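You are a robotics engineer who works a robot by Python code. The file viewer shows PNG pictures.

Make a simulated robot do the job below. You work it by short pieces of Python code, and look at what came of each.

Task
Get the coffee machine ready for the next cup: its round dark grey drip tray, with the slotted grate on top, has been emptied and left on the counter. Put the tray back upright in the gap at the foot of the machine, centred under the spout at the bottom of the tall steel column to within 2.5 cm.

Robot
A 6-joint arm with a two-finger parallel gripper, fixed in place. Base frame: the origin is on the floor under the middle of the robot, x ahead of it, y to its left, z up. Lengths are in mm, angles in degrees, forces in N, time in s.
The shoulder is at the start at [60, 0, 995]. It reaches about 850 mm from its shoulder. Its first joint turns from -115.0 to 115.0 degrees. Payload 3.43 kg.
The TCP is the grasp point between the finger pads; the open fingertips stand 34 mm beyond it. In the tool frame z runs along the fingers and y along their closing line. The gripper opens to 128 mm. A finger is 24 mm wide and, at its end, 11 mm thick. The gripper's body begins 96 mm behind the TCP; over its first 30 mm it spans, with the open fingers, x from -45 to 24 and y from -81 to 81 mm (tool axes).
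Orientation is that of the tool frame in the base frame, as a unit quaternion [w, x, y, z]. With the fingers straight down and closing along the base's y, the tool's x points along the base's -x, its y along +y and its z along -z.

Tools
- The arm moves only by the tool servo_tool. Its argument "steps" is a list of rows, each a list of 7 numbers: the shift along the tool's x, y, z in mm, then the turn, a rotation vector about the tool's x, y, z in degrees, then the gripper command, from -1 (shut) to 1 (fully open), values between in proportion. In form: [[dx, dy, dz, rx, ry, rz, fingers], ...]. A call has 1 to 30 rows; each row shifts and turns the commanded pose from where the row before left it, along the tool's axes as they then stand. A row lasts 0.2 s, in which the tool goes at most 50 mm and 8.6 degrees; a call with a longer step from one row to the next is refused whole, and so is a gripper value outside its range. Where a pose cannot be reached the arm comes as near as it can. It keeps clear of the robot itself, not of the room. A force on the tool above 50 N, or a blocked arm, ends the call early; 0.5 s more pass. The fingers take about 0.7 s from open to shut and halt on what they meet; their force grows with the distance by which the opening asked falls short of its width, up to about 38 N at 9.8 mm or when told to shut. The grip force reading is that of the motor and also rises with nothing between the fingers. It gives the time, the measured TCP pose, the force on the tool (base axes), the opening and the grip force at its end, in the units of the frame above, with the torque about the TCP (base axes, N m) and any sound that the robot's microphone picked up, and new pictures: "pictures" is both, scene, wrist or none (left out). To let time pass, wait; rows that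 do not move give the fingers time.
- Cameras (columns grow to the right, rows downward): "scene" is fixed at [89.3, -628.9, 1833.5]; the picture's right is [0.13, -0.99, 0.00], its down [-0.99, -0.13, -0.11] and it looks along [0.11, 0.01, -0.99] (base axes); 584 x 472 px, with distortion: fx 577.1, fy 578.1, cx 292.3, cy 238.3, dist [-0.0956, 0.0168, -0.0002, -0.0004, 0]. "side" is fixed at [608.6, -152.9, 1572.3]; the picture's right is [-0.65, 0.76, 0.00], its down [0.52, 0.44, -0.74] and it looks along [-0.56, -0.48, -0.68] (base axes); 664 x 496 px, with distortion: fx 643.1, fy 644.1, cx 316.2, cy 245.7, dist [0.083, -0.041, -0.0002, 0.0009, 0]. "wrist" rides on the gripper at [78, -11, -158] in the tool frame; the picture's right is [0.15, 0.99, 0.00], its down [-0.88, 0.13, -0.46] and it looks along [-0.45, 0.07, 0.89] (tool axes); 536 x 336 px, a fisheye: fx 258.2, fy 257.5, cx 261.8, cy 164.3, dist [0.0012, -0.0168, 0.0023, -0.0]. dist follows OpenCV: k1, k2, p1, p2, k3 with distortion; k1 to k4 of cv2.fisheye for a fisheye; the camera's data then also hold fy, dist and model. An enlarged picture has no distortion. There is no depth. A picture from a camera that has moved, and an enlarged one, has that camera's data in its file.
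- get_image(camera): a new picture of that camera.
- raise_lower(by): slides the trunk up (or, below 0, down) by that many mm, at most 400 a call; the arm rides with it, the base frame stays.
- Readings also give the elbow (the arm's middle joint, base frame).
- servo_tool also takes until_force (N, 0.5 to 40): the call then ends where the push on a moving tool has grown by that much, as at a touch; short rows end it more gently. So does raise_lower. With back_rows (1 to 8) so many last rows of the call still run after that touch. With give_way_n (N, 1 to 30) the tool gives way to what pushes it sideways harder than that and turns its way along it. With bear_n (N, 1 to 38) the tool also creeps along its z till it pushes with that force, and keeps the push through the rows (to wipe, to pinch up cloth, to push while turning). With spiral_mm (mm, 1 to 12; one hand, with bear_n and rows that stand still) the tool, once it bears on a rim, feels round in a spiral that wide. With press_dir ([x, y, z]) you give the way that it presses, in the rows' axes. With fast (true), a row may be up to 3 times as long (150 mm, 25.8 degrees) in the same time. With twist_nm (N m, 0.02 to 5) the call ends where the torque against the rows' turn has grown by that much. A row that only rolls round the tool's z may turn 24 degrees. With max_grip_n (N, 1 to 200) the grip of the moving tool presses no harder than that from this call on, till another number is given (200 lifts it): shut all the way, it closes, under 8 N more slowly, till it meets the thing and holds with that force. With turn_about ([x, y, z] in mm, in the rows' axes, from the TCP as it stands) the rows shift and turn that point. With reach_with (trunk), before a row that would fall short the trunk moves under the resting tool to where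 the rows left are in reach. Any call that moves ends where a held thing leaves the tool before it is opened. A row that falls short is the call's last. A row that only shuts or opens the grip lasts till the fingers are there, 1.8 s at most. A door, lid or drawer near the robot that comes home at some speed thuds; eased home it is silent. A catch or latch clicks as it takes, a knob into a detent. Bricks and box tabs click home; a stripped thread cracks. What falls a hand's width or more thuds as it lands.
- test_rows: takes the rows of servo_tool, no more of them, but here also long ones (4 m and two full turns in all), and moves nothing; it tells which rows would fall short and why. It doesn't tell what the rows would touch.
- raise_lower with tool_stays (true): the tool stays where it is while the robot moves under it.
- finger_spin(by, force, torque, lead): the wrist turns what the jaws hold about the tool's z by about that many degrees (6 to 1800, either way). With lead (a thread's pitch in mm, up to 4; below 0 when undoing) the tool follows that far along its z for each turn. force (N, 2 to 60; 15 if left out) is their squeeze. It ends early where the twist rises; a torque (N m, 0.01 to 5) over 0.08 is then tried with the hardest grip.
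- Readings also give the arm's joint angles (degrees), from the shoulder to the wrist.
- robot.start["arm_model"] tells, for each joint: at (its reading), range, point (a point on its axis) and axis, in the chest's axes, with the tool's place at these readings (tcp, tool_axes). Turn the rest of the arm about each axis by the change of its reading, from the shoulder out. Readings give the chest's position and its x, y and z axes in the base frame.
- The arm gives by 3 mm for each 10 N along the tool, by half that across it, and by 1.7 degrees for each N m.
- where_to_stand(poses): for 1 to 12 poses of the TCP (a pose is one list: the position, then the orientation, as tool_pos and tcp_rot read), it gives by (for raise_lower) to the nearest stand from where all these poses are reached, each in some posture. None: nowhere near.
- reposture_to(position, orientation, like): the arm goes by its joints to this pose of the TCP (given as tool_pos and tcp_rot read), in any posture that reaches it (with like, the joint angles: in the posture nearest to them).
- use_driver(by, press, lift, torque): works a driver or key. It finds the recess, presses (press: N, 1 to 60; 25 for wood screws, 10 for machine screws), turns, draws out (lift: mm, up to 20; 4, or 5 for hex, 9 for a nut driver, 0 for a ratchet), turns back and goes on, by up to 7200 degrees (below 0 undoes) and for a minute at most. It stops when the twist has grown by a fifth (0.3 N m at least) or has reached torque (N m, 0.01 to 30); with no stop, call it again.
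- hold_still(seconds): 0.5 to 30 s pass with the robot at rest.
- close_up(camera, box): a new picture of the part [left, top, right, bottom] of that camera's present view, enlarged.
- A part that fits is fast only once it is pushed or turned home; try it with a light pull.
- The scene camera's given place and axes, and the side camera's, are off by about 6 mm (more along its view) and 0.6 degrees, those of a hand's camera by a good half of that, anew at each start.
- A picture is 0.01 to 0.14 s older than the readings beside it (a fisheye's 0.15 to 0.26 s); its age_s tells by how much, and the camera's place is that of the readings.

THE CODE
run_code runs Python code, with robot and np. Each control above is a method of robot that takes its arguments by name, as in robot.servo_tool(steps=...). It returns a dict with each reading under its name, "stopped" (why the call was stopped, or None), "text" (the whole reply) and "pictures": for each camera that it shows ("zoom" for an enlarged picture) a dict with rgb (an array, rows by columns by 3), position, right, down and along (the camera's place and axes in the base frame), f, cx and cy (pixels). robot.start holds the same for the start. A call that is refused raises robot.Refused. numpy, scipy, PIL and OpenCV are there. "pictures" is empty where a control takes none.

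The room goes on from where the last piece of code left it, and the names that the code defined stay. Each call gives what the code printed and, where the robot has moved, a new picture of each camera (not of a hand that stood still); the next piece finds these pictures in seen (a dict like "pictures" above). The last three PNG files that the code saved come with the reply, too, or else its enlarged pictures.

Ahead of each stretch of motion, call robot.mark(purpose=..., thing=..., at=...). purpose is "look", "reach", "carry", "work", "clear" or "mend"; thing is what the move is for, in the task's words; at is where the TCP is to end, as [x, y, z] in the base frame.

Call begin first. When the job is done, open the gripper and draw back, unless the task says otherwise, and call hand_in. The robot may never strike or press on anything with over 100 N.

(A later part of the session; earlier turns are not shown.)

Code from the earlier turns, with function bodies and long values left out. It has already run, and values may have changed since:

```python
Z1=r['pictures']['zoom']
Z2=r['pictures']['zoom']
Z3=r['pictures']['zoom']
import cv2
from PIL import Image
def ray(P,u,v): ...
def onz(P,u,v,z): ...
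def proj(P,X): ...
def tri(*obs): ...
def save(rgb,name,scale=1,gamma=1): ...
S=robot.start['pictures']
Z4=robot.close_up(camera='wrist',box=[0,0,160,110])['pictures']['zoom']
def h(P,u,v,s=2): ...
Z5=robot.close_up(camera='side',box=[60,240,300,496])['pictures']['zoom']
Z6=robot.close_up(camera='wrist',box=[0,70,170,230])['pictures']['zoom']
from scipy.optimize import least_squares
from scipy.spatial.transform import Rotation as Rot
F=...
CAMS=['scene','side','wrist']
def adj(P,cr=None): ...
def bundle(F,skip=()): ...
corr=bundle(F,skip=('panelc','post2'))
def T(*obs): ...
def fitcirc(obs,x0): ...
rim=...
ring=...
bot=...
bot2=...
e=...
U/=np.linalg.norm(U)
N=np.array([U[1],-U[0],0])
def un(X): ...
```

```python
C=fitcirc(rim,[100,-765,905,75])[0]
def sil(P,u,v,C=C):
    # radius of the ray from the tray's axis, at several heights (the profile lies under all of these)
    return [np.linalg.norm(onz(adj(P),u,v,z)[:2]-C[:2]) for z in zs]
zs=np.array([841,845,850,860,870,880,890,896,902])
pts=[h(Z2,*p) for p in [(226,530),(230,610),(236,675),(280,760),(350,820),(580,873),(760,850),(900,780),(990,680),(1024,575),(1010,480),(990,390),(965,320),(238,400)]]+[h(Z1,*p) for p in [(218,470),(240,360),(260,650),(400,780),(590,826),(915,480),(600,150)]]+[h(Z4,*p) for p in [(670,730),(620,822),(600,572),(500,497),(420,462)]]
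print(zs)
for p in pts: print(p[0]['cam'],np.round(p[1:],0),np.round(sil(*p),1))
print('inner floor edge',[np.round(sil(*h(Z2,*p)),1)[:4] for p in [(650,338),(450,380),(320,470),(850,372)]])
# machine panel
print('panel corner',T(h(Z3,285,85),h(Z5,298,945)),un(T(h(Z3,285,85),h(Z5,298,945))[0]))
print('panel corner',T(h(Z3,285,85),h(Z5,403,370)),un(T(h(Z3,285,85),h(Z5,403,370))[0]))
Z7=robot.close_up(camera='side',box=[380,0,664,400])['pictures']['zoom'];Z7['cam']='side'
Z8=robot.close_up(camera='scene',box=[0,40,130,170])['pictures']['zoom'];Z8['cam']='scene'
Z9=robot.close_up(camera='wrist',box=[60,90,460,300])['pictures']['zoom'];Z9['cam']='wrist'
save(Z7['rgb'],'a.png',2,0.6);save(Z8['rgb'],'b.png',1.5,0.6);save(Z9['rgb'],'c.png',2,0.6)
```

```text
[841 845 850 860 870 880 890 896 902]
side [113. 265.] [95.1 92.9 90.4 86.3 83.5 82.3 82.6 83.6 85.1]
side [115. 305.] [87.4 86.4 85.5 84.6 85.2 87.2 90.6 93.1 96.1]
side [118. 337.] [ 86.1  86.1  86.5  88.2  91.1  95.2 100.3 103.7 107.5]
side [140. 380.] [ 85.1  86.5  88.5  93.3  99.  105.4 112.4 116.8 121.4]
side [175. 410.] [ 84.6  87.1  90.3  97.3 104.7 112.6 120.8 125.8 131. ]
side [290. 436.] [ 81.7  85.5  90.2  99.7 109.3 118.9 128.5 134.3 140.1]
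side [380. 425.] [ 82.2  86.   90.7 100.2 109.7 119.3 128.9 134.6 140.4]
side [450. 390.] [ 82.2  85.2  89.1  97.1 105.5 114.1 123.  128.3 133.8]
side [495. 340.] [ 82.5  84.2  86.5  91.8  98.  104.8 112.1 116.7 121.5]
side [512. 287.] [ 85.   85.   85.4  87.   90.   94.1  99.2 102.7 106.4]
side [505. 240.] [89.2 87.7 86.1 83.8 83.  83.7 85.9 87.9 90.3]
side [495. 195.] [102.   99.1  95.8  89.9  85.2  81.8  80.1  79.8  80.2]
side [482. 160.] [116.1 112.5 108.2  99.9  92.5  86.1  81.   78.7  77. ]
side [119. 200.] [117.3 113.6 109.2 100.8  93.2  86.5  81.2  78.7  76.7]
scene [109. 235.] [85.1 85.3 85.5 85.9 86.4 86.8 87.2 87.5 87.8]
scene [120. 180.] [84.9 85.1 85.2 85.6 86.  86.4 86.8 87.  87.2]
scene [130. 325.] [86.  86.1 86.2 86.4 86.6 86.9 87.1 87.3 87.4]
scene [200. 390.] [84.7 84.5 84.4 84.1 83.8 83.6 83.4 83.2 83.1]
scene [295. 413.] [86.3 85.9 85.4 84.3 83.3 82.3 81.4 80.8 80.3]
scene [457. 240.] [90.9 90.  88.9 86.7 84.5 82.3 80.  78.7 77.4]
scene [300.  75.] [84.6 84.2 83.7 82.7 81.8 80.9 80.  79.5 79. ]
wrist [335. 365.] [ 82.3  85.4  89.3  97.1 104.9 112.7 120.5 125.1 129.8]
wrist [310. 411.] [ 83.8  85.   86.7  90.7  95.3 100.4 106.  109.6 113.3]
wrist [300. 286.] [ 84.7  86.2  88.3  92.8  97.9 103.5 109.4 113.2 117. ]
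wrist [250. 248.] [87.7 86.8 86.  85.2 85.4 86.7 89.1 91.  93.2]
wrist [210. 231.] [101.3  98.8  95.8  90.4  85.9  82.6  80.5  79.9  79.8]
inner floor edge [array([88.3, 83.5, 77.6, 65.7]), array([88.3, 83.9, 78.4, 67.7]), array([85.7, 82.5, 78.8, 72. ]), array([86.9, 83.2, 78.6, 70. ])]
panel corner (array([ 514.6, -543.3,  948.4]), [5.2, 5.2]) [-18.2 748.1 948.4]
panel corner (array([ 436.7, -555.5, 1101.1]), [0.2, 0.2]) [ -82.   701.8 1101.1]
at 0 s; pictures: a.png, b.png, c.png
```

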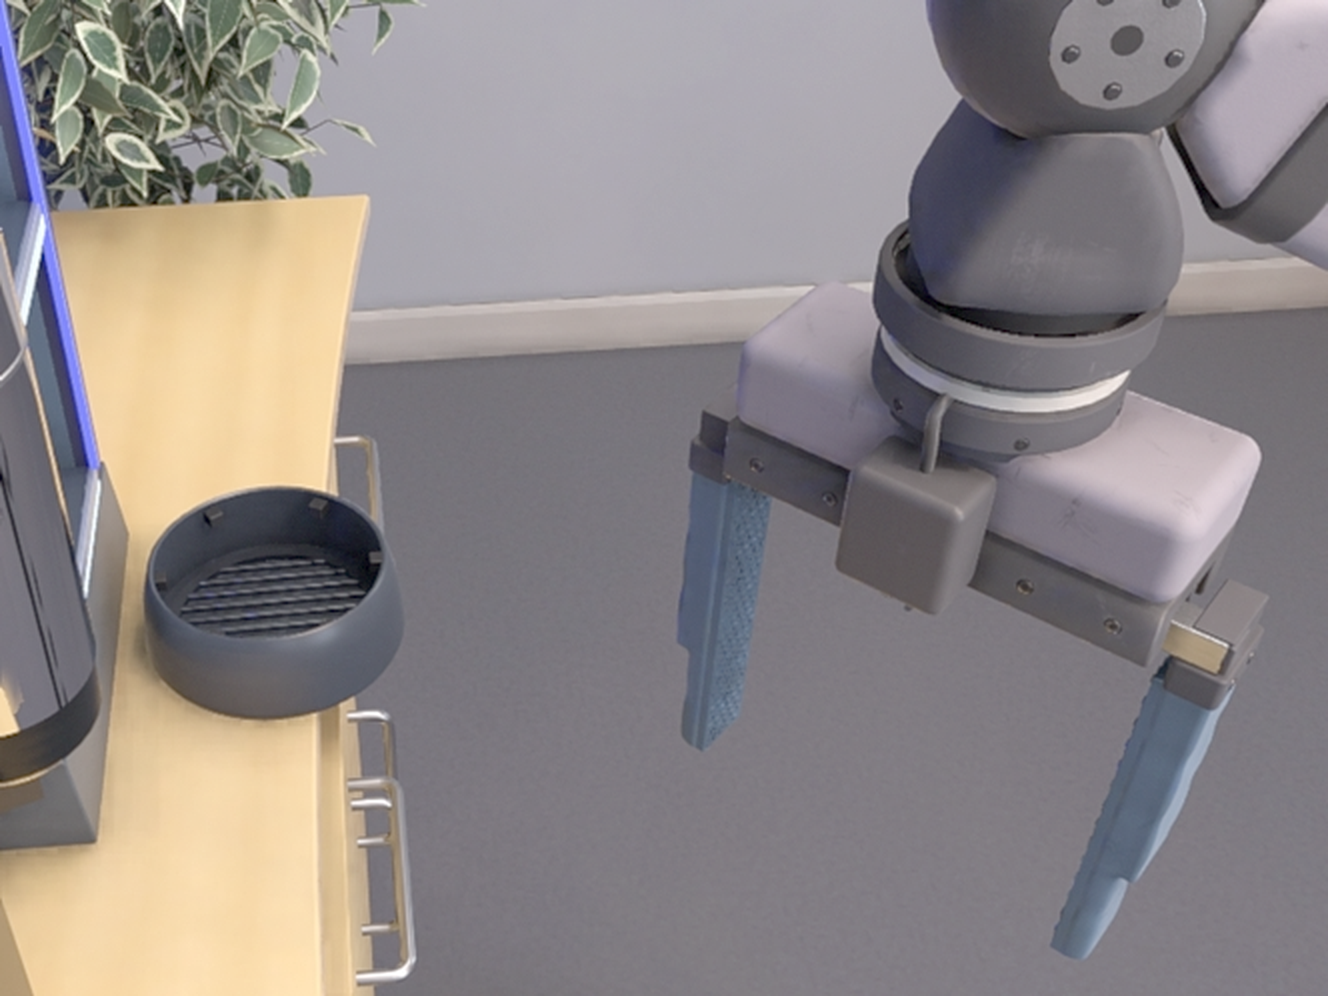

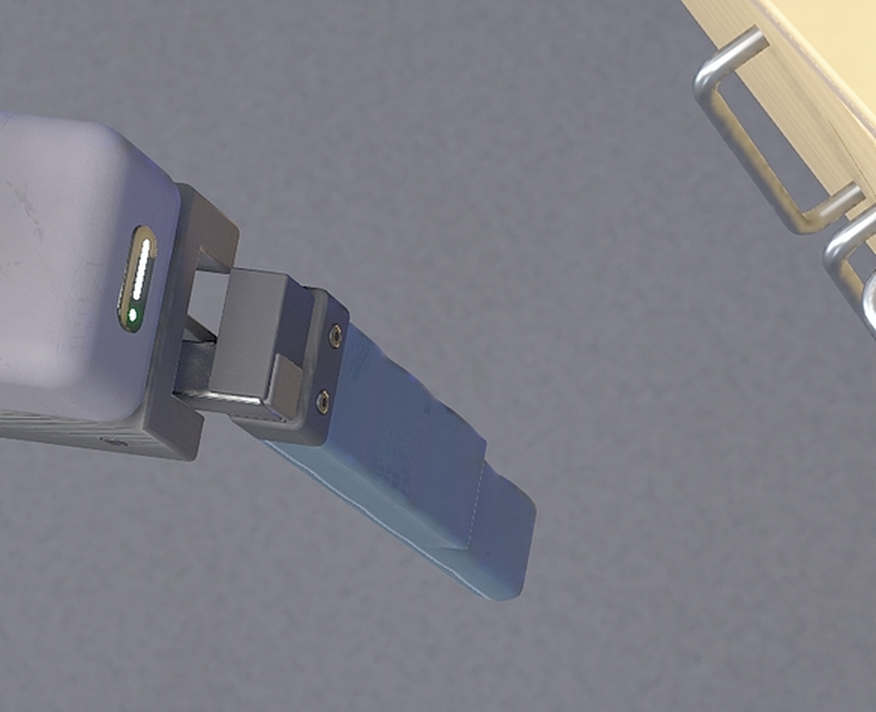

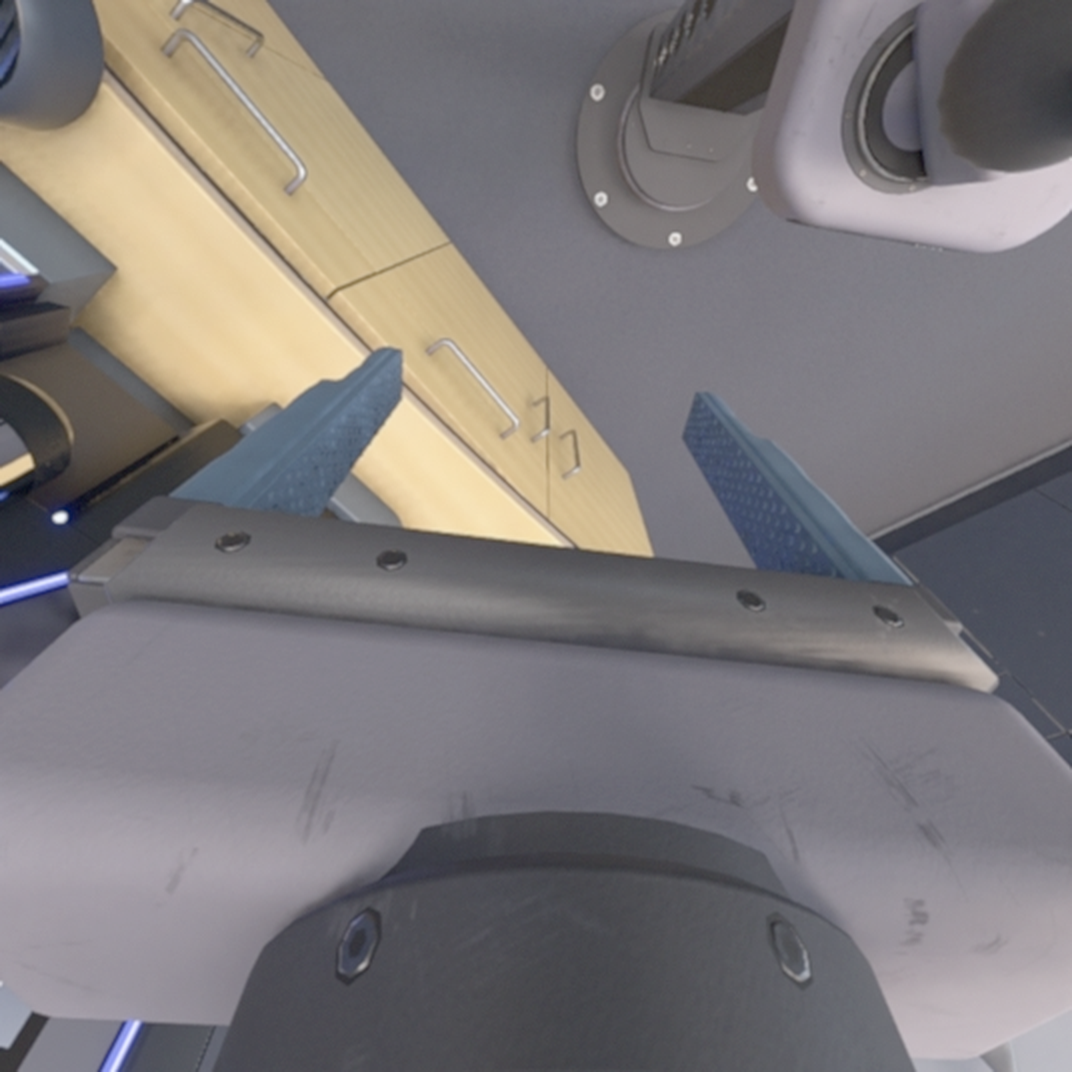

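```python
from scipy.spatial.transform import Slerp
ZZ=np.array([0,0,1.])
def B(u,n,z): return u*U+n*N+z*ZZ
def q2R(q): return Rot.from_quat([q[1],q[2],q[3],q[0]])
def R2q(R): q=R.as_quat();return [float(q[3]),float(q[0]),float(q[1]),float(q[2])]
def grasp(Cxy,phi,psi=38,lean=10,L=42,t0=10,zr=902):
    ph,ps,le=np.radians([phi,psi,lean])
    er=np.sin(ph)*U-np.cos(ph)*N; et=np.cos(ph)*U+np.sin(ph)*N
    m=np.cos(le)*er+np.sin(le)*ZZ; w=-np.sin(le)*er+np.cos(le)*ZZ
    b=np.cos(ps)*w+np.sin(ps)*et
    z=-b; x=np.cos(ps)*et-np.sin(ps)*w; y=np.cross(z,x)
    rimp=np.array([Cxy[0],Cxy[1],zr])+74.2*er+t0*et
    return rimp+(L-34)*z, Rot.from_matrix(np.stack([x,y,z],1))
def rows_from(p0,R0,poses,grips):
    rows=[];p,R=np.array(p0,float),R0
    if np.isscalar(grips): grips=[grips]*len(poses)
    for (p1,R1),g in zip(poses,grips):
        rows.append([float(a) for a in list(R.inv().apply(p1-p))+list(np.degrees((R.inv()*R1).as_rotvec()))+[g]]);p,R=p1,R1
    return rows
def box(x0,x1,y0,y1,z0,z1,n=7): return np.array(np.meshgrid(np.linspace(x0,x1,n),np.linspace(y0,y1,2*n),np.linspace(z0,z1,n))).reshape(3,-1).T
def handpts(w): return {'fing':np.vstack([box(-12,12,w/2,w/2+17,-96,34),box(-12,12,-w/2-17,-w/2,-96,34)]),'body':np.vstack([box(-32,32,-81,81,-155,-96),box(-50,0,-20,20,-150,-100)]),'wrist':box(-48,48,-48,48,-290,-150),'cam':box(40,100,-35,15,-180,-140)}
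def clear(p,R,w):
    out={}
    for k,P in handpts(w).items():
        X=p+R.apply(P);u,n,z=X@U,X@N,X[:,2]
        col=np.hypot(np.maximum(np.hypot(u+191,n-707)-47,0),np.maximum(1048-z,0))
        out[k]=dict(col=round(col.min()),front=round((697-n).min()),counter=round((z-841).min()))
    return out
pg,Rg=grasp(C,-32)
print(pg,un(pg),Rg.as_matrix().round(2),clear(pg,Rg,44))
TG=B(-194,704,0)
for phi in(-40,-50,-55):
    pp,Rp=grasp(TG,phi);print(phi,un(pp),clear(pp,Rp,30))
pp,Rp=grasp(TG,-52)
p0,R0=np.array(robot.start['tool_pos']),q2R(robot.start['tcp_rot'])
pre=pg-75*Rg.apply([0,0,1])
print(robot.test_rows(steps=rows_from(p0,R0,[(pre,Rg),(pg,Rg),(pp-100*N,Rp),(pp,Rp),(pp-150*Rp.apply([0,0,1]),Rp)],0))['text'])
print(robot.where_to_stand(poses=[list(pre)+R2q(Rg),list(pg)+R2q(Rg),list(pp)+R2q(Rp)])['text'])
W=S['wrist'];Wp=R0.inv().apply(W['position']-p0);Wa={k:R0.inv().apply(W[k]) for k in('right','down','along')}
def wcam(p,R):
    Q=dict(W);Q['position']=p+R.apply(Wp)
    for k in Wa:Q[k]=R.apply(Wa[k])
    return Q
sl=Slerp([0,1],Rot.concatenate([R0,Rg]))
print(np.degrees((R0.inv()*Rg).magnitude()),np.linalg.norm(pre-p0))
for s in np.linspace(0,1,11):
    Q=wcam(p0+s*(pre-p0),sl(s));print(round(s,1),un(Q['position']),proj(Q,B(-191,707,1035)).round(),proj(Q,[C[0],C[1],880]).round())
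```

```text
[  26.73885648 -734.21351474  895.7916872 ] [-498.7  539.5  895.8] [[ 0.08  0.96 -0.27]
 [ 0.79 -0.22 -0.57]
 [-0.61 -0.17 -0.78]] {'fing': {'col': 246, 'front': 112, 'counter': 14}, 'body': {'col': 177, 'front': 94, 'counter': 96}, 'wrist': {'col': 168, 'front': 125, 'counter': 134}, 'cam': {'col': 228, 'front': 195, 'counter': 100}}
-40 [-238.5  643.1  895.8] {'fing': {'col': 78, 'front': 13, 'counter': 16}, 'body': {'col': 22, 'front': 2, 'counter': 96}, 'wrist': {'col': 20, 'front': 33, 'counter': 134}, 'cam': {'col': 110, 'front': 107, 'counter': 100}}
-50 [-248.4  651.7  895.8] {'fing': {'col': 78, 'front': 4, 'counter': 16}, 'body': {'col': 22, 'front': 9, 'counter': 96}, 'wrist': {'col': 20, 'front': 40, 'counter': 134}, 'cam': {'col': 111, 'front': 116, 'counter': 100}}
-55 [-252.8  656.7  895.8] {'fing': {'col': 78, 'front': -1, 'counter': 16}, 'body': {'col': 23, 'front': 13, 'counter': 96}, 'wrist': {'col': 20, 'front': 43, 'counter': 134}, 'cam': {'col': 111, 'front': 120, 'counter': 100}}
every row is in reach
by: None
105.1752086239286 516.069706403038
0.0 [ -79.   327.8 1342.9] [[ 48. 153.]] [[54.  9.]]
0.1 [-108.9  322.1 1317.3] [[ 86. 191.]] [[66. 43.]]
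0.2 [-135.7  319.1 1289.9] [[131. 222.]] [[85. 72.]]
0.3 [-160.   319.6 1260.8] [[179. 247.]] [[110.  97.]]
0.4 [-182.3  324.  1230.2] [[231. 266.]] [[138. 118.]]
0.5 [-203.4  332.7 1198.5] [[286. 279.]] [[169. 133.]]
0.6 [-224.2  345.9 1165.8] [[344. 288.]] [[201. 143.]]
0.7 [-245.3  363.5 1132.5] [[405. 293.]] [[235. 149.]]
0.8 [-267.5  385.7 1099. ] [[470. 294.]] [[269. 150.]]
0.9 [-291.5  412.  1065.6] [[536. 292.]] [[302. 146.]]
1.0 [-318.1  442.1 1032.7] [[603. 286.]] [[336. 137.]]
at 0 s; pictures: scene, wrist, side
```

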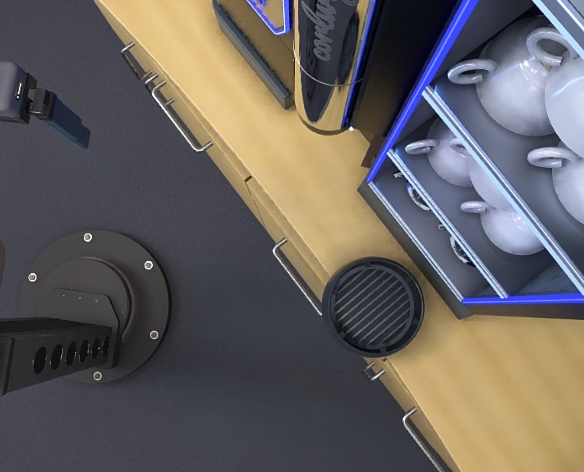

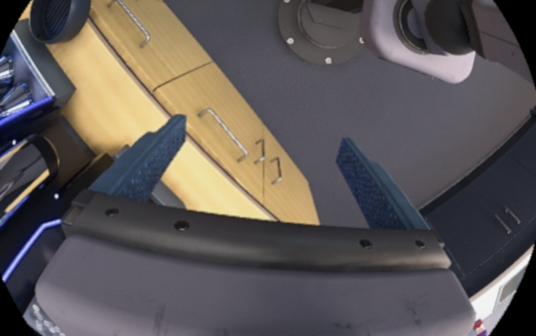

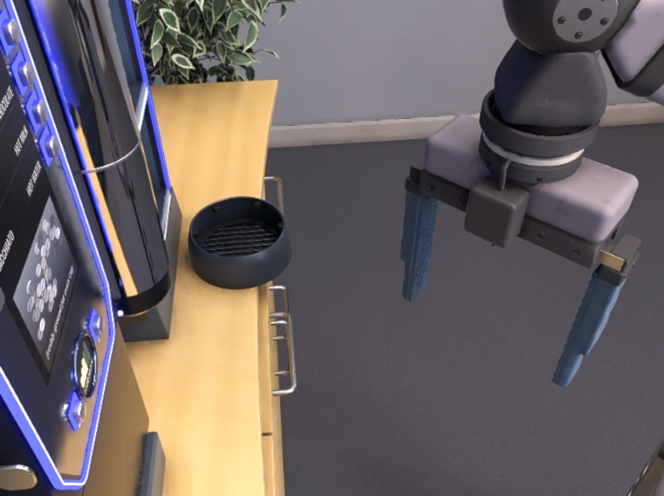

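```python
AM=robot.start['arm_model'];J=[0,1,3,4,5,6]
def fk(q,chest=np.array([0,0,995.])):
    R=Rot.identity();t=np.zeros(3);pts=[]
    for i,j in enumerate(J):
        a=np.array(AM['axis'][j]);p=np.array(AM['point'][j]);pts.append(R.apply(p)+t+chest)
        r=Rot.from_rotvec(a*np.radians(q[i]-AM['at'][j]))
        t=t+R.apply(p-r.apply(p));R=R*r
    return R.apply(AM['tcp'])+t+chest,R*Rot.from_matrix(np.array(AM['tool_axes']).T),pts
def ik(p,R,q0):
    def res(q):
        a,b,_=fk(q);return np.r_[a-p,300*(b*R.inv()).as_rotvec()]
    s=least_squares(res,q0);return s.x,s.cost
PSI=45
pg,Rg=grasp(C,-32,psi=PSI,L=44,t0=10);pre=pg-72*Rg.apply([0,0,1])
pp,Rp=grasp(TG,-50,psi=PSI,L=44,t0=10)
print(un(pg),clear(pg,Rg,44));print(un(pp),clear(pp,Rp,40))
q=np.array(AM['at'])[J]
sl=Slerp([0,1],Rot.concatenate([R0,Rg]))
for p,R in [(p0+s*(pre-p0),sl(s)) for s in np.linspace(0,1,9)]+[(pg,Rg),(pp-100*N,Rp),(pp,Rp),(pp-150*Rp.apply([0,0,1]),Rp)]:
    q,c=ik(p,R,q);pts=fk(q)[2];print(q.round(),round(c,2),'elbow',un(pts[2]),'wrist',un(pts[4]))
print(robot.test_rows(steps=rows_from(p0,R0,[(pre,Rg),(pg,Rg),(pp-100*N,Rp),(pp,Rp),(pp-150*Rp.apply([0,0,1]),Rp)],0))['text'])
```

```text
[-500.6  540.5  895. ] {'fing': {'col': 246, 'front': 109, 'counter': 15}, 'body': {'col': 177, 'front': 99, 'counter': 85}, 'wrist': {'col': 170, 'front': 134, 'counter': 117}, 'cam': {'col': 234, 'front': 201, 'counter': 79}}
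[-249.9  653.3  895. ] {'fing': {'col': 87, 'front': -3, 'counter': 16}, 'body': {'col': 38, 'front': 17, 'counter': 85}, 'wrist': {'col': 37, 'front': 53, 'counter': 117}, 'cam': {'col': 127, 'front': 124, 'counter': 79}}
[ 55.   7.  60.  -0. 113. -55.] 0.0 elbow [  30.   112.6 1285.4] wrist [ -16.8  374.4 1434.8]
[ 63.   4.  70.  -1.  99. -51.] 0.0 elbow [  25.2   97.4 1288.4] wrist [ -59.7  366.9 1403.4]
[ 69.   4.  77.  -1.  86. -46.] 0.0 elbow [  20.3   93.  1288.9] wrist [ -97.8  362.7 1368.8]
[ 74.   5.  83.  -3.  73. -38.] 0.0 elbow [  12.3   97.7 1287.3] wrist [-132.   362.9 1331.4]
[ 77.   9.  86.  -5.  60. -29.] 0.0 elbow [-5.0000e-01  1.1050e+02  1.2829e+03] wrist [-163.3  368.4 1291.6]
[ 80.  14.  87.  -9.  49. -16.] 0.0 elbow [ -19.   130.6 1274. ] wrist [-193.   380.  1249.9]
[ 82.  22.  84. -16.  40.   0.] 0.0 elbow [ -42.8  156.8 1257.7] wrist [-222.4  398.1 1206.9]
[ 83.  31.  78. -27.  35.  20.] 0.0 elbow [ -70.4  187.6 1230.7] wrist [-253.   422.6 1163.3]
[ 84.  43.  66. -38.  35.  40.] 0.0 elbow [-100.2  220.8 1187.8] wrist [-285.9  453.2 1119.9]
[ 86.  58.  48. -33.  36.  33.] 0.0 elbow [-135.9  246.3 1121.4] wrist [-333.7  472.7 1069.8]
[ 67.  28. 102. -71.  21.  76.] 0.0 elbow [ -19.9  201.6 1240.3] wrist [-112.1  437.2 1069.8]
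[ 63.  45.  73. -49.  31.  55.] 0.0 elbow [ -27.4  266.  1180.8] wrist [-112.1  537.2 1069.8]
[ 55.  21.  92. -47.  39.  56.] 0.0 elbow [  19.2  179.1 1259.9] wrist [ -29.9  467.8 1174.3]
every row is in reach
at 0 s; pictures: scene, wrist, side
```

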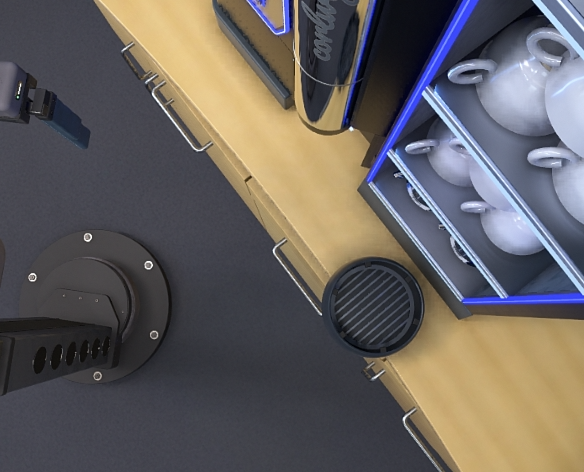

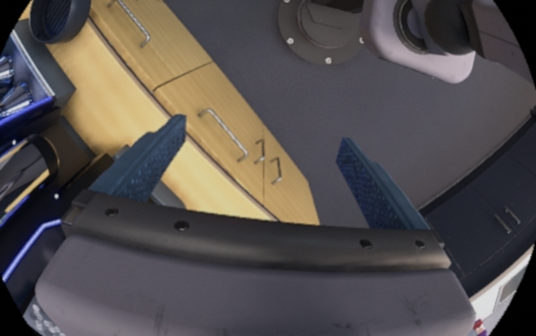

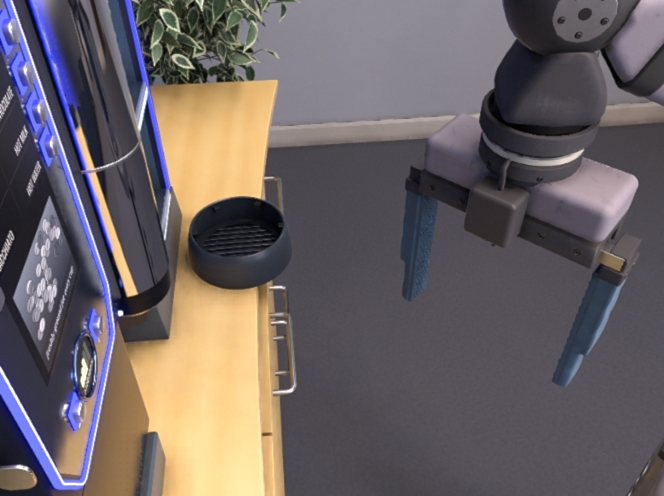

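```python
def G(w): return 2*w/128-1
def ease(n,a=.25):
    t=(np.arange(n)+.5)/n;v=np.minimum(1,np.minimum(t,1-t)/a);return np.cumsum(v)/v.sum()
def cur(r): return np.array(r['tool_pos']),q2R(r['tcp_rot'])
pre=pg-80*Rg.apply([0,0,1])
ss=ease(19)
rows=rows_from(p0,R0,[(p0+s*(pre-p0),sl(min(s,1))) for s in ss],[G(128+(44-128)*s) for s in ss])
print(np.linalg.norm(np.array(rows)[:,:3],axis=1).max(),np.linalg.norm(np.array(rows)[:,3:6],axis=1).max())
robot.mark(purpose='reach',thing='drip tray',at=[float(a) for a in pg])
r=robot.servo_tool(steps=rows)
print(r['text']);p,R=cur(r);print(p-pre,np.degrees((R*Rg.inv()).as_rotvec()))
```

```text
35.790678118153046 7.469519140328134
time: 4.3
tool_pos: [47.0, -684.7, 951.3]
tcp_rot: [0.175, 0.699, 0.599, -0.349]
force: [0.7, -1.1, 0.2]
torque: [0.0, -0.01, 0.01]
width: 43.8
grip_force: 0.1
joint angles: [83.7, 41.6, 0.0, 67.8, -38.2, 34.6, 40.1]
elbow: [84.1, -222.0, 1194.8]
joints allow a turn about the tool's z of: [130.0, -210.0]
trunk travel left (down, up): [-675.0, 315.0]
chest position: [0.9, -0.5, 994.5]
chest axes: [[1.0, 0.0, 0.0], [0.0, 1.0, 0.0], [0.0, 0.0, 1.0]]
[-1.5665593  -1.27311626  0.55450318] [-0.10386675  0.01416974  0.21188891]
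at 4 s; pictures: scene, wrist, side
```

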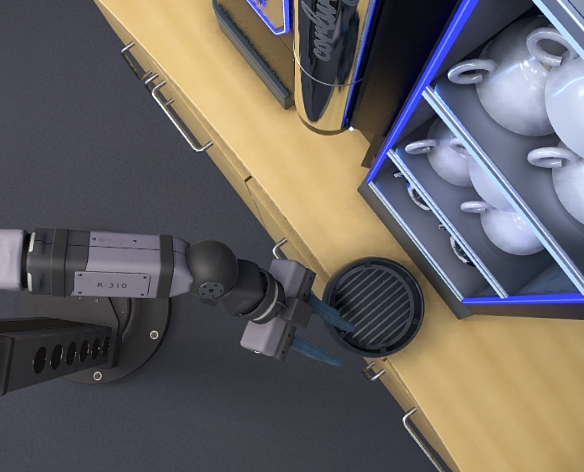

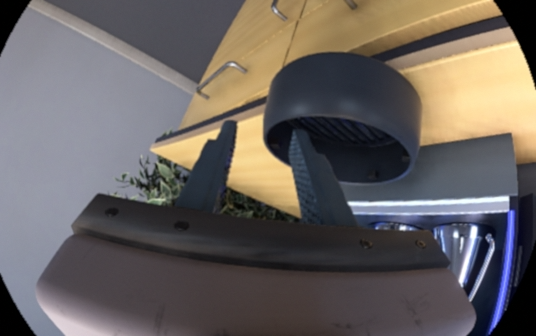

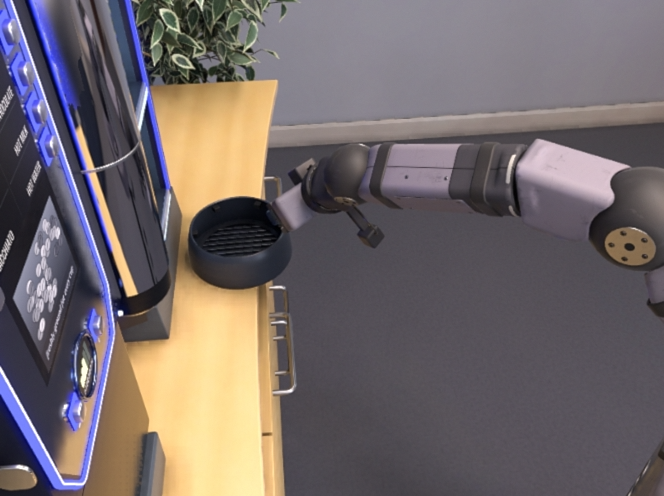

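```python
def zoom(cam,box):
    Z=robot.close_up(camera=cam,box=box)['pictures']['zoom'];Z['cam']=cam;return Z
def circ(c,r,z,n=60):
    t=np.linspace(0,2*np.pi,n,endpoint=False);return np.stack([c[0]+r*np.cos(t),c[1]+r*np.sin(t),z+0*t],1)
def over(Z,name,sets,scale=2,gamma=.6):
    a=(255*(np.asarray(Z['rgb'])/255.)**gamma).astype(np.uint8)
    a=cv2.resize(a,None,fx=scale,fy=scale,interpolation=cv2.INTER_CUBIC)
    for X,col in zip(sets,[(255,0,0),(0,255,0),(255,255,0),(0,255,255)]):
        for u,v in proj(adj(Z),X): cv2.circle(a,(int(round((u+.5)*scale-.5)),int(round((v+.5)*scale-.5))),2,col,-1)
    Image.fromarray(a).save(name)
W1=zoom('wrist',[210,30,450,210]);A1=zoom('scene',[270,240,440,380]);W2=zoom('wrist',[400,80,536,260])
tips=p+R.apply([[x,y,34] for x in(-12,0,12) for y in(-22,22)])
over(W1,'a.png',[circ(C,72.6,902),circ(C,82,841),tips]);over(A1,'b.png',[circ(C,72.6,902),tips]);over(W2,'c.png',[[T(*F[k])[0] for k in('wc2','wtop2','post')]])
```

```text
at 4 s; pictures: a.png, b.png, c.png
```

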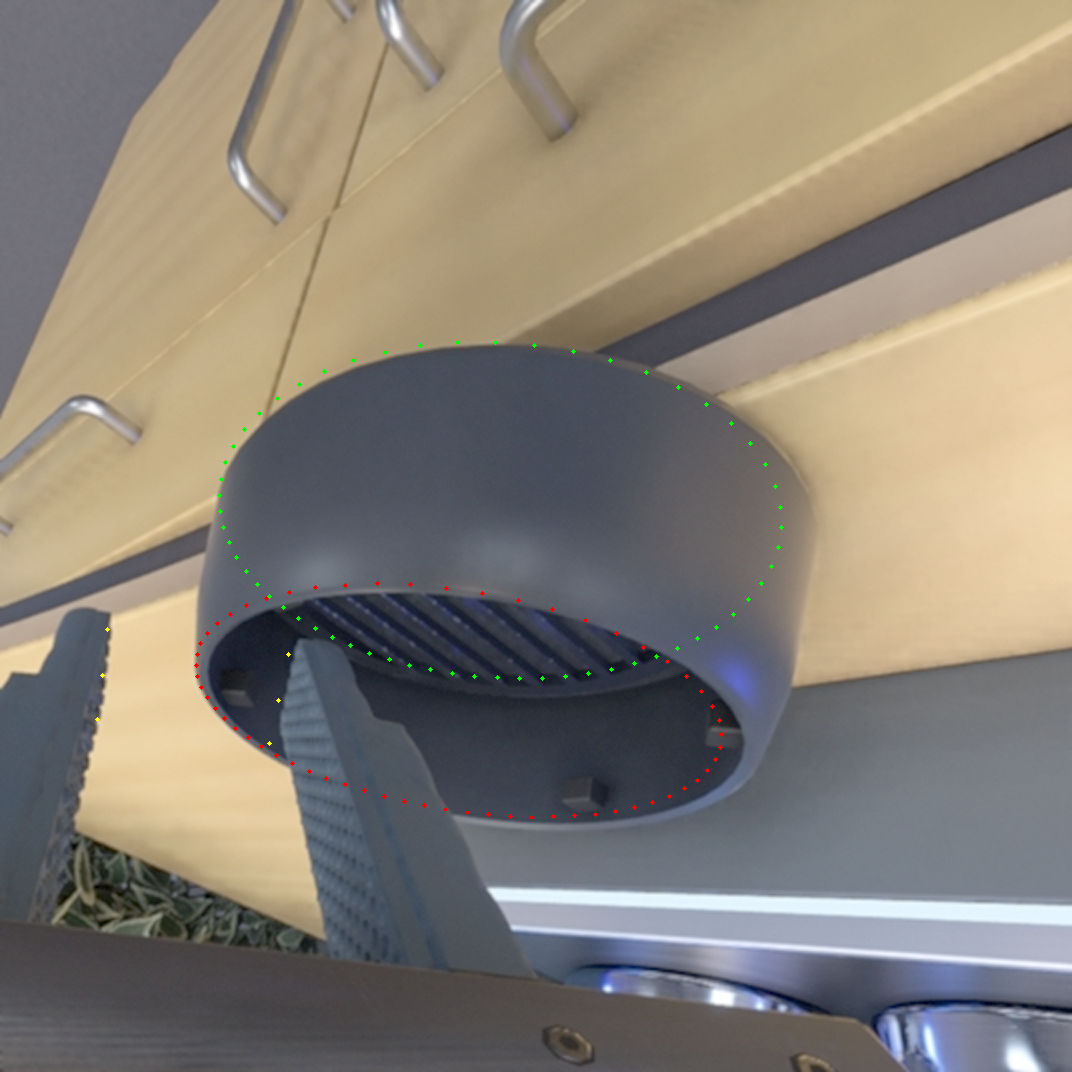

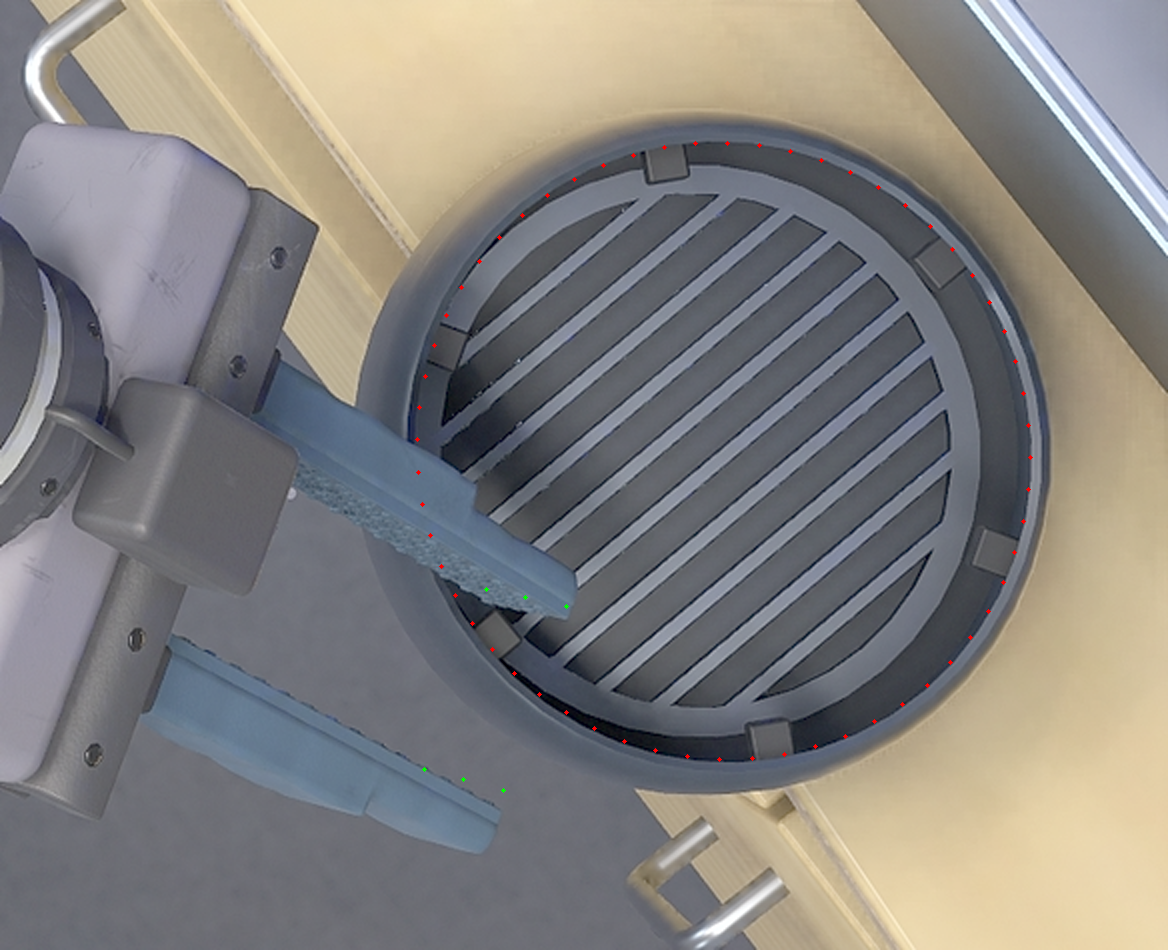

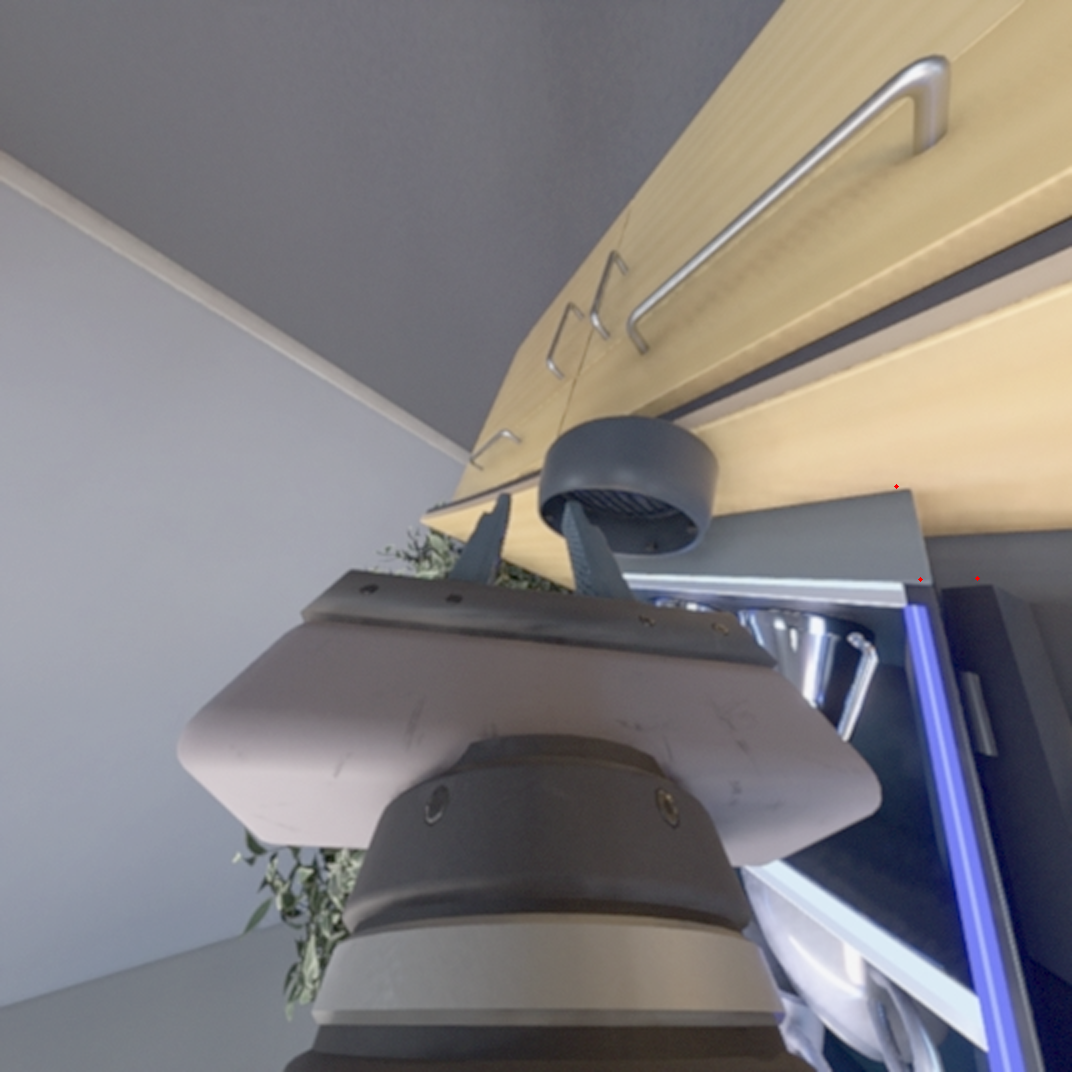

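```python
F['lugA'].append(h(W1,585,801));F['lugB'].append(h(W1,236,697));F['lugC'].append(h(W1,724,741))
F['wc2'].append(h(W2,909,490));F['wtop2'].append(h(W2,933,585));F['post'].append(h(W2,993,586))
F['tip1']=[h(A1,570,617),h(W1,285,745)]
F['tip2']=[h(A1,502,811),h(W1,99,722)]
corr=bundle(F,skip=('panelc','post2','tip1','tip2'))
print({k:v.round(2) for k,v in corr.items()})
for k,v in F.items(): X,e=T(*v);print(k,un(X),e)
for k in('tip1','tip2'):print(R.inv().apply(T(*F[k])[0]-p))
rim2=rim+[h(W1,*a) for a in [(210,670),(250,620),(380,593),(520,607),(640,648),(720,697),(744,745),(700,795),(560,822)]]
for nme,o,x0 in [('rim',rim2,[100,-765,905,75]),('ring',ring,[370,-630,1250,50]),('bot',bot,[370,-630,1120,50]),('bot2',bot2,[370,-630,1090,50])]:
    x,e=fitcirc(o,x0);print(nme,x,un(x[:3]),abs(e).max())
C=fitcirc(rim2,[100,-765,905,75])[0]
over(W1,'a.png',[circ(C,C[3],C[2]),circ(C,82,C[2]-61),tips]);over(A1,'b.png',[circ(C,C[3],C[2]),tips])
```

```text
{'scene': array([ 0.85,  0.  , 10.25,  0.13, -0.13, -0.29]), 'side': array([-2.26,  0.11, -1.99, -0.04, -0.65,  0.81]), 'wrist': array([-6.48,  1.12,  1.02, -0.06, -0.04, -0.15])}
lugA [-495.   650.2  911.4] [23.4, 6.2, 16.4, 42.5]
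lugB [-524.9  578.9  897.8] [2.6, 2.3, 2.0, 6.6]
lugC [-450.4  683.7  891.4] [9.4, 11.0, 10.6, 29.4]
wc1 [-570.8  718.3  842.5] [0.4, 0.4]
wc2 [-290.9  718.3  843.5] [0.5, 1.3, 0.7, 0.8, 0.5]
wtop1 [-563.2  723.7  913.7] [0.2, 0.2]
wtop2 [-289.3  722.4  915. ] [0.1, 0.7, 0.1, 0.8]
plinth [-100.7  703.9  843.7] [0.9, 1.2, 1.9]
drawer [-149.9  574.4  798.5] [0.0, 0.0]
drawer_in [-150.3  588.5  800.2] [0.3, 0.9, 1.1]
led1 [-243.1  709.3 1087.5] [0.4, 0.4]
led2 [-123.6  709.6 1086.8] [0.2, 0.2]
post [-268.8  731.6  911.1] [0.3, 1.1, 0.8, 0.9]
post2 [-248.5  776.8  907.8] [10.3, 10.3]
panelc [-118.6  715.6  907.9] [2.9, 2.9]
tip1 [-470.5  556.3  933.1] [3.0, 3.0]
tip2 [-494.   516.4  942.7] [3.8, 3.8]
[-16.54231848  23.46216909  36.9314002 ]
[-16.60073453 -23.78444532  34.97078457]
rim [ 102.8 -761.6  902.6   72.3] [-464.1  612.5  902.6] 6.8
ring [ 366.7 -638.8 1245.8   46.1] [-190.4  711.5 1245.8] 0.6
bot [ 366.  -640.6 1084.2   44.8] [-192.2  712.3 1084.2] 1.1
bot2 [ 365.9 -640.  1052.3   41.1] [-191.8  711.8 1052.3] 1.1
at 4 s; pictures: a.png, b.png
```

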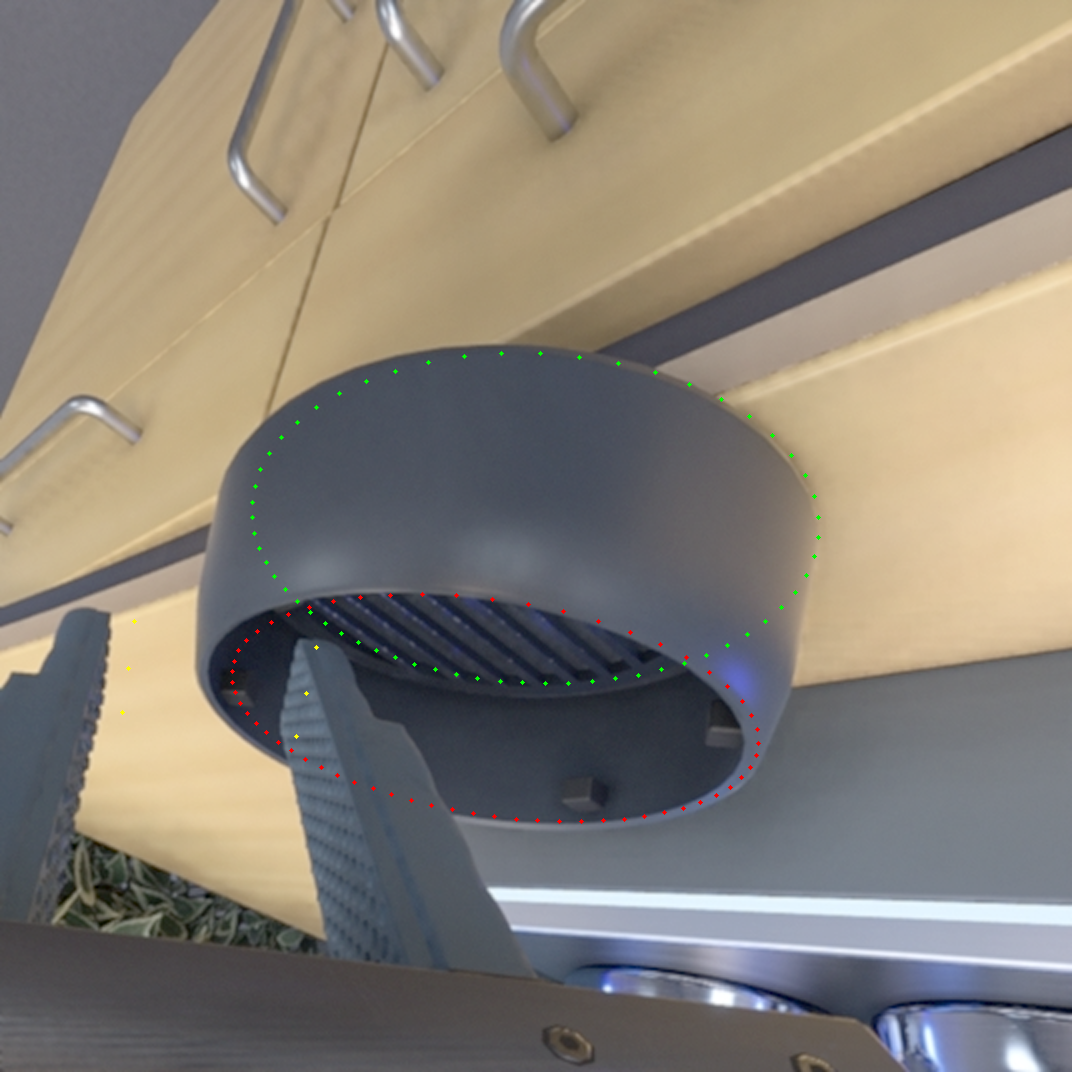

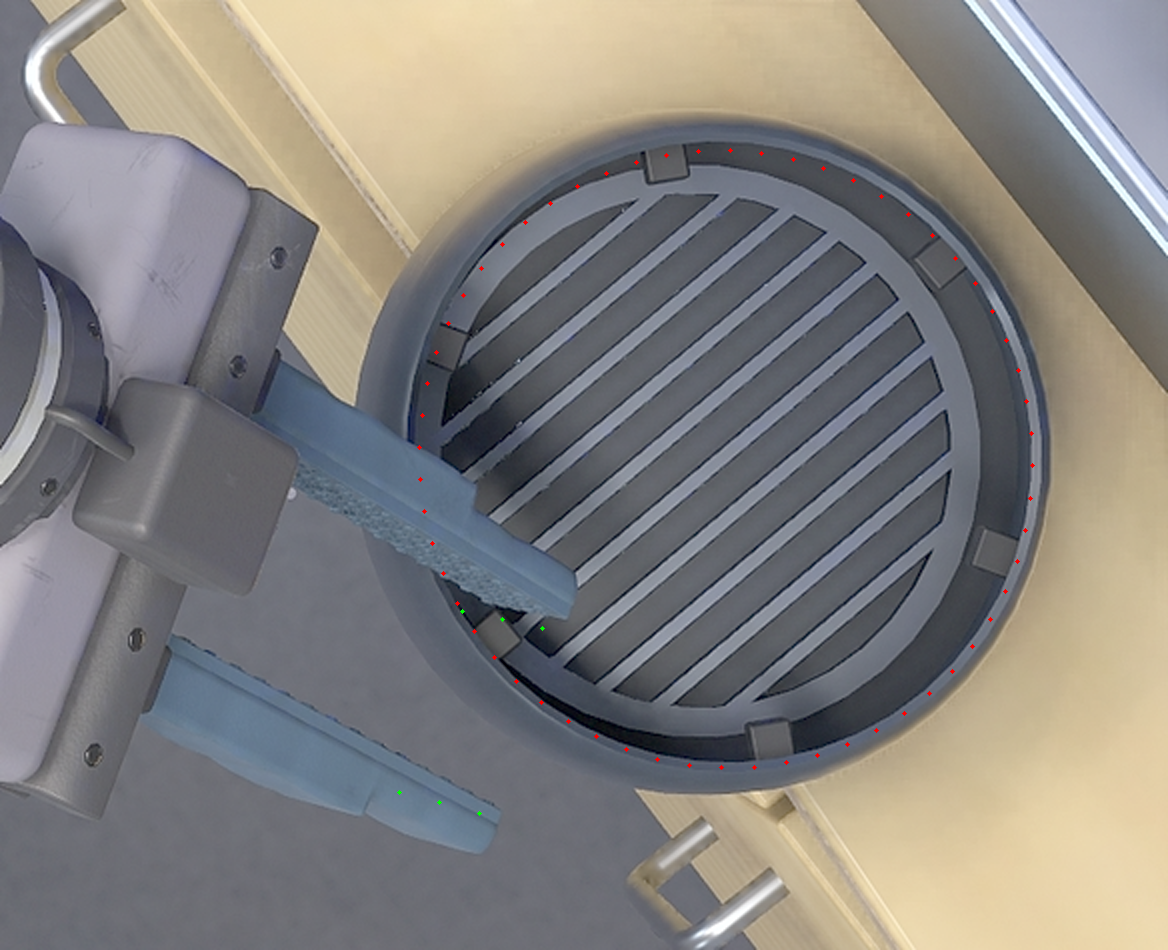

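```python
F['lugA'].pop();F['lugC'].pop();F['lugC'].append(h(W1,585,801));F['lugF']=[h(Z1,532,196),h(W1,724,741)]
F.pop('tip1');F.pop('tip2')
KN=[(p+R.apply([0,22,34]),h(W1,289,692)),(p+R.apply([0,-22,34]),h(W1,105,668)),(p+R.apply([-12,22,34]),h(A1,570,617)),(p+R.apply([-12,-22,34]),h(A1,502,811)),
    (p0+R0.apply([-12,-64,34]),h(Z7,706,749)),(p0+R0.apply([-12,64,34]),h(Z7,1052,946)),(p0+R0.apply([0,-64,34]),h(Z9,403,372)),(p0+R0.apply([0,64,34]),h(Z9,689,415))]
def bundle(F,skip=()):
    keys=[k for k in F if k not in skip]
    X0=np.concatenate([np.zeros(18)]+[tri(*F[k])[0] for k in keys])
    sig=np.array([4,4,6,.4,.4,.4]*2+[2,2,3,.25,.25,.25])
    def res(x):
        cr={c:x[6*i:6*i+6] for i,c in enumerate(CAMS)}
        r=list(x[:18]/sig)
        for j,k in enumerate(keys):
            X=x[18+3*j:21+3*j]
            for P,u,v in F[k]: r+=list((proj(adj(P,cr),X)[0]-[u,v])/1.5)
        for X,(P,u,v) in KN: r+=list((proj(adj(P,cr),X)[0]-[u,v])/3)
        return np.array(r)
    s=least_squares(res,X0,loss='soft_l1')
    print((s.fun[-2*len(KN):]*3).round(1))
    return {c:s.x[6*i:6*i+6] for i,c in enumerate(CAMS)}
corr=bundle(F,skip=('panelc','post2'))
print({k:v.round(2) for k,v in corr.items()})
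for k,v in F.items(): X,e=T(*v);print(k,un(X),e)
for nme,o,x0 in [('rim',rim2,[100,-765,905,75]),('ring',ring,[370,-630,1250,50]),('bot',bot,[370,-630,1120,50]),('bot2',bot2,[370,-630,1090,50])]:
    x,e=fitcirc(o,x0);print(nme,x,un(x[:3]),abs(e).max())
C=fitcirc(rim2,[100,-765,905,75])[0]
over(W1,'a.png',[circ(C,C[3],C[2]),circ(C,82,C[2]-61),tips]);over(A1,'b.png',[circ(C,C[3],C[2]),tips])
```

```text
[-2.3  0.2  1.2 -0.1 -1.1  1.8  1.6 -3.   0.3  1.6 -1.7 -1.1 -0.5  2.3
 -1.2  0.6]
{'scene': array([-0.55,  0.49,  8.38,  0.07, -0.41, -0.19]), 'side': array([-2.1 ,  0.66, -0.34,  0.07, -0.35,  0.68]), 'wrist': array([-1.09,  1.4 , -0.33, -0.02, -0.14, -0.05])}
lugA [-518.3  643.5  900.4] [0.3, 0.5, 0.5]
lugB [-520.4  574.4  900.6] [0.2, 0.5, 0.3, 0.4]
lugC [-456.8  676.2  900.2] [0.3, 0.6, 0.6, 0.6]
wc1 [-568.1  711.3  845.2] [0.5, 0.5]
wc2 [-288.3  711.4  848.1] [1.3, 1.4, 0.6, 0.6, 0.4]
wtop1 [-560.2  716.8  916.5] [0.1, 0.1]
wtop2 [-287.   716.1  917.8] [0.5, 0.7, 0.1, 0.3]
plinth [-99.2 697.6 847.9] [1.0, 1.4, 2.1]
drawer [-148.1  568.4  803.5] [0.3, 0.3]
drawer_in [-148.4  582.5  805. ] [0.5, 0.6, 0.9]
led1 [-241.5  704.5 1088.9] [0.4, 0.4]
led2 [-121.8  704.3 1088.8] [0.3, 0.3]
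post [-266.7  725.5  913.9] [0.1, 1.0, 0.7, 0.7]
post2 [-246.7  770.7  910.4] [10.2, 10.2]
panelc [-116.9  709.3  911.5] [2.7, 2.7]
lugF [-399.1  638.6  902.1] [0.2, 0.2]
rim [ 102.  -754.9  906.1   71.9] [-460.   607.2  906.1] 1.4
ring [ 365.3 -635.1 1246.3   46.1] [-188.8  707.9 1246.3] 0.7
bot [ 363.7 -636.1 1085.6   44.6] [-190.6  707.5 1085.6] 1.1
bot2 [ 363.4 -635.3 1054.    40.9] [-190.3  706.7 1054. ] 1.1
at 4 s; pictures: a.png, b.png
```

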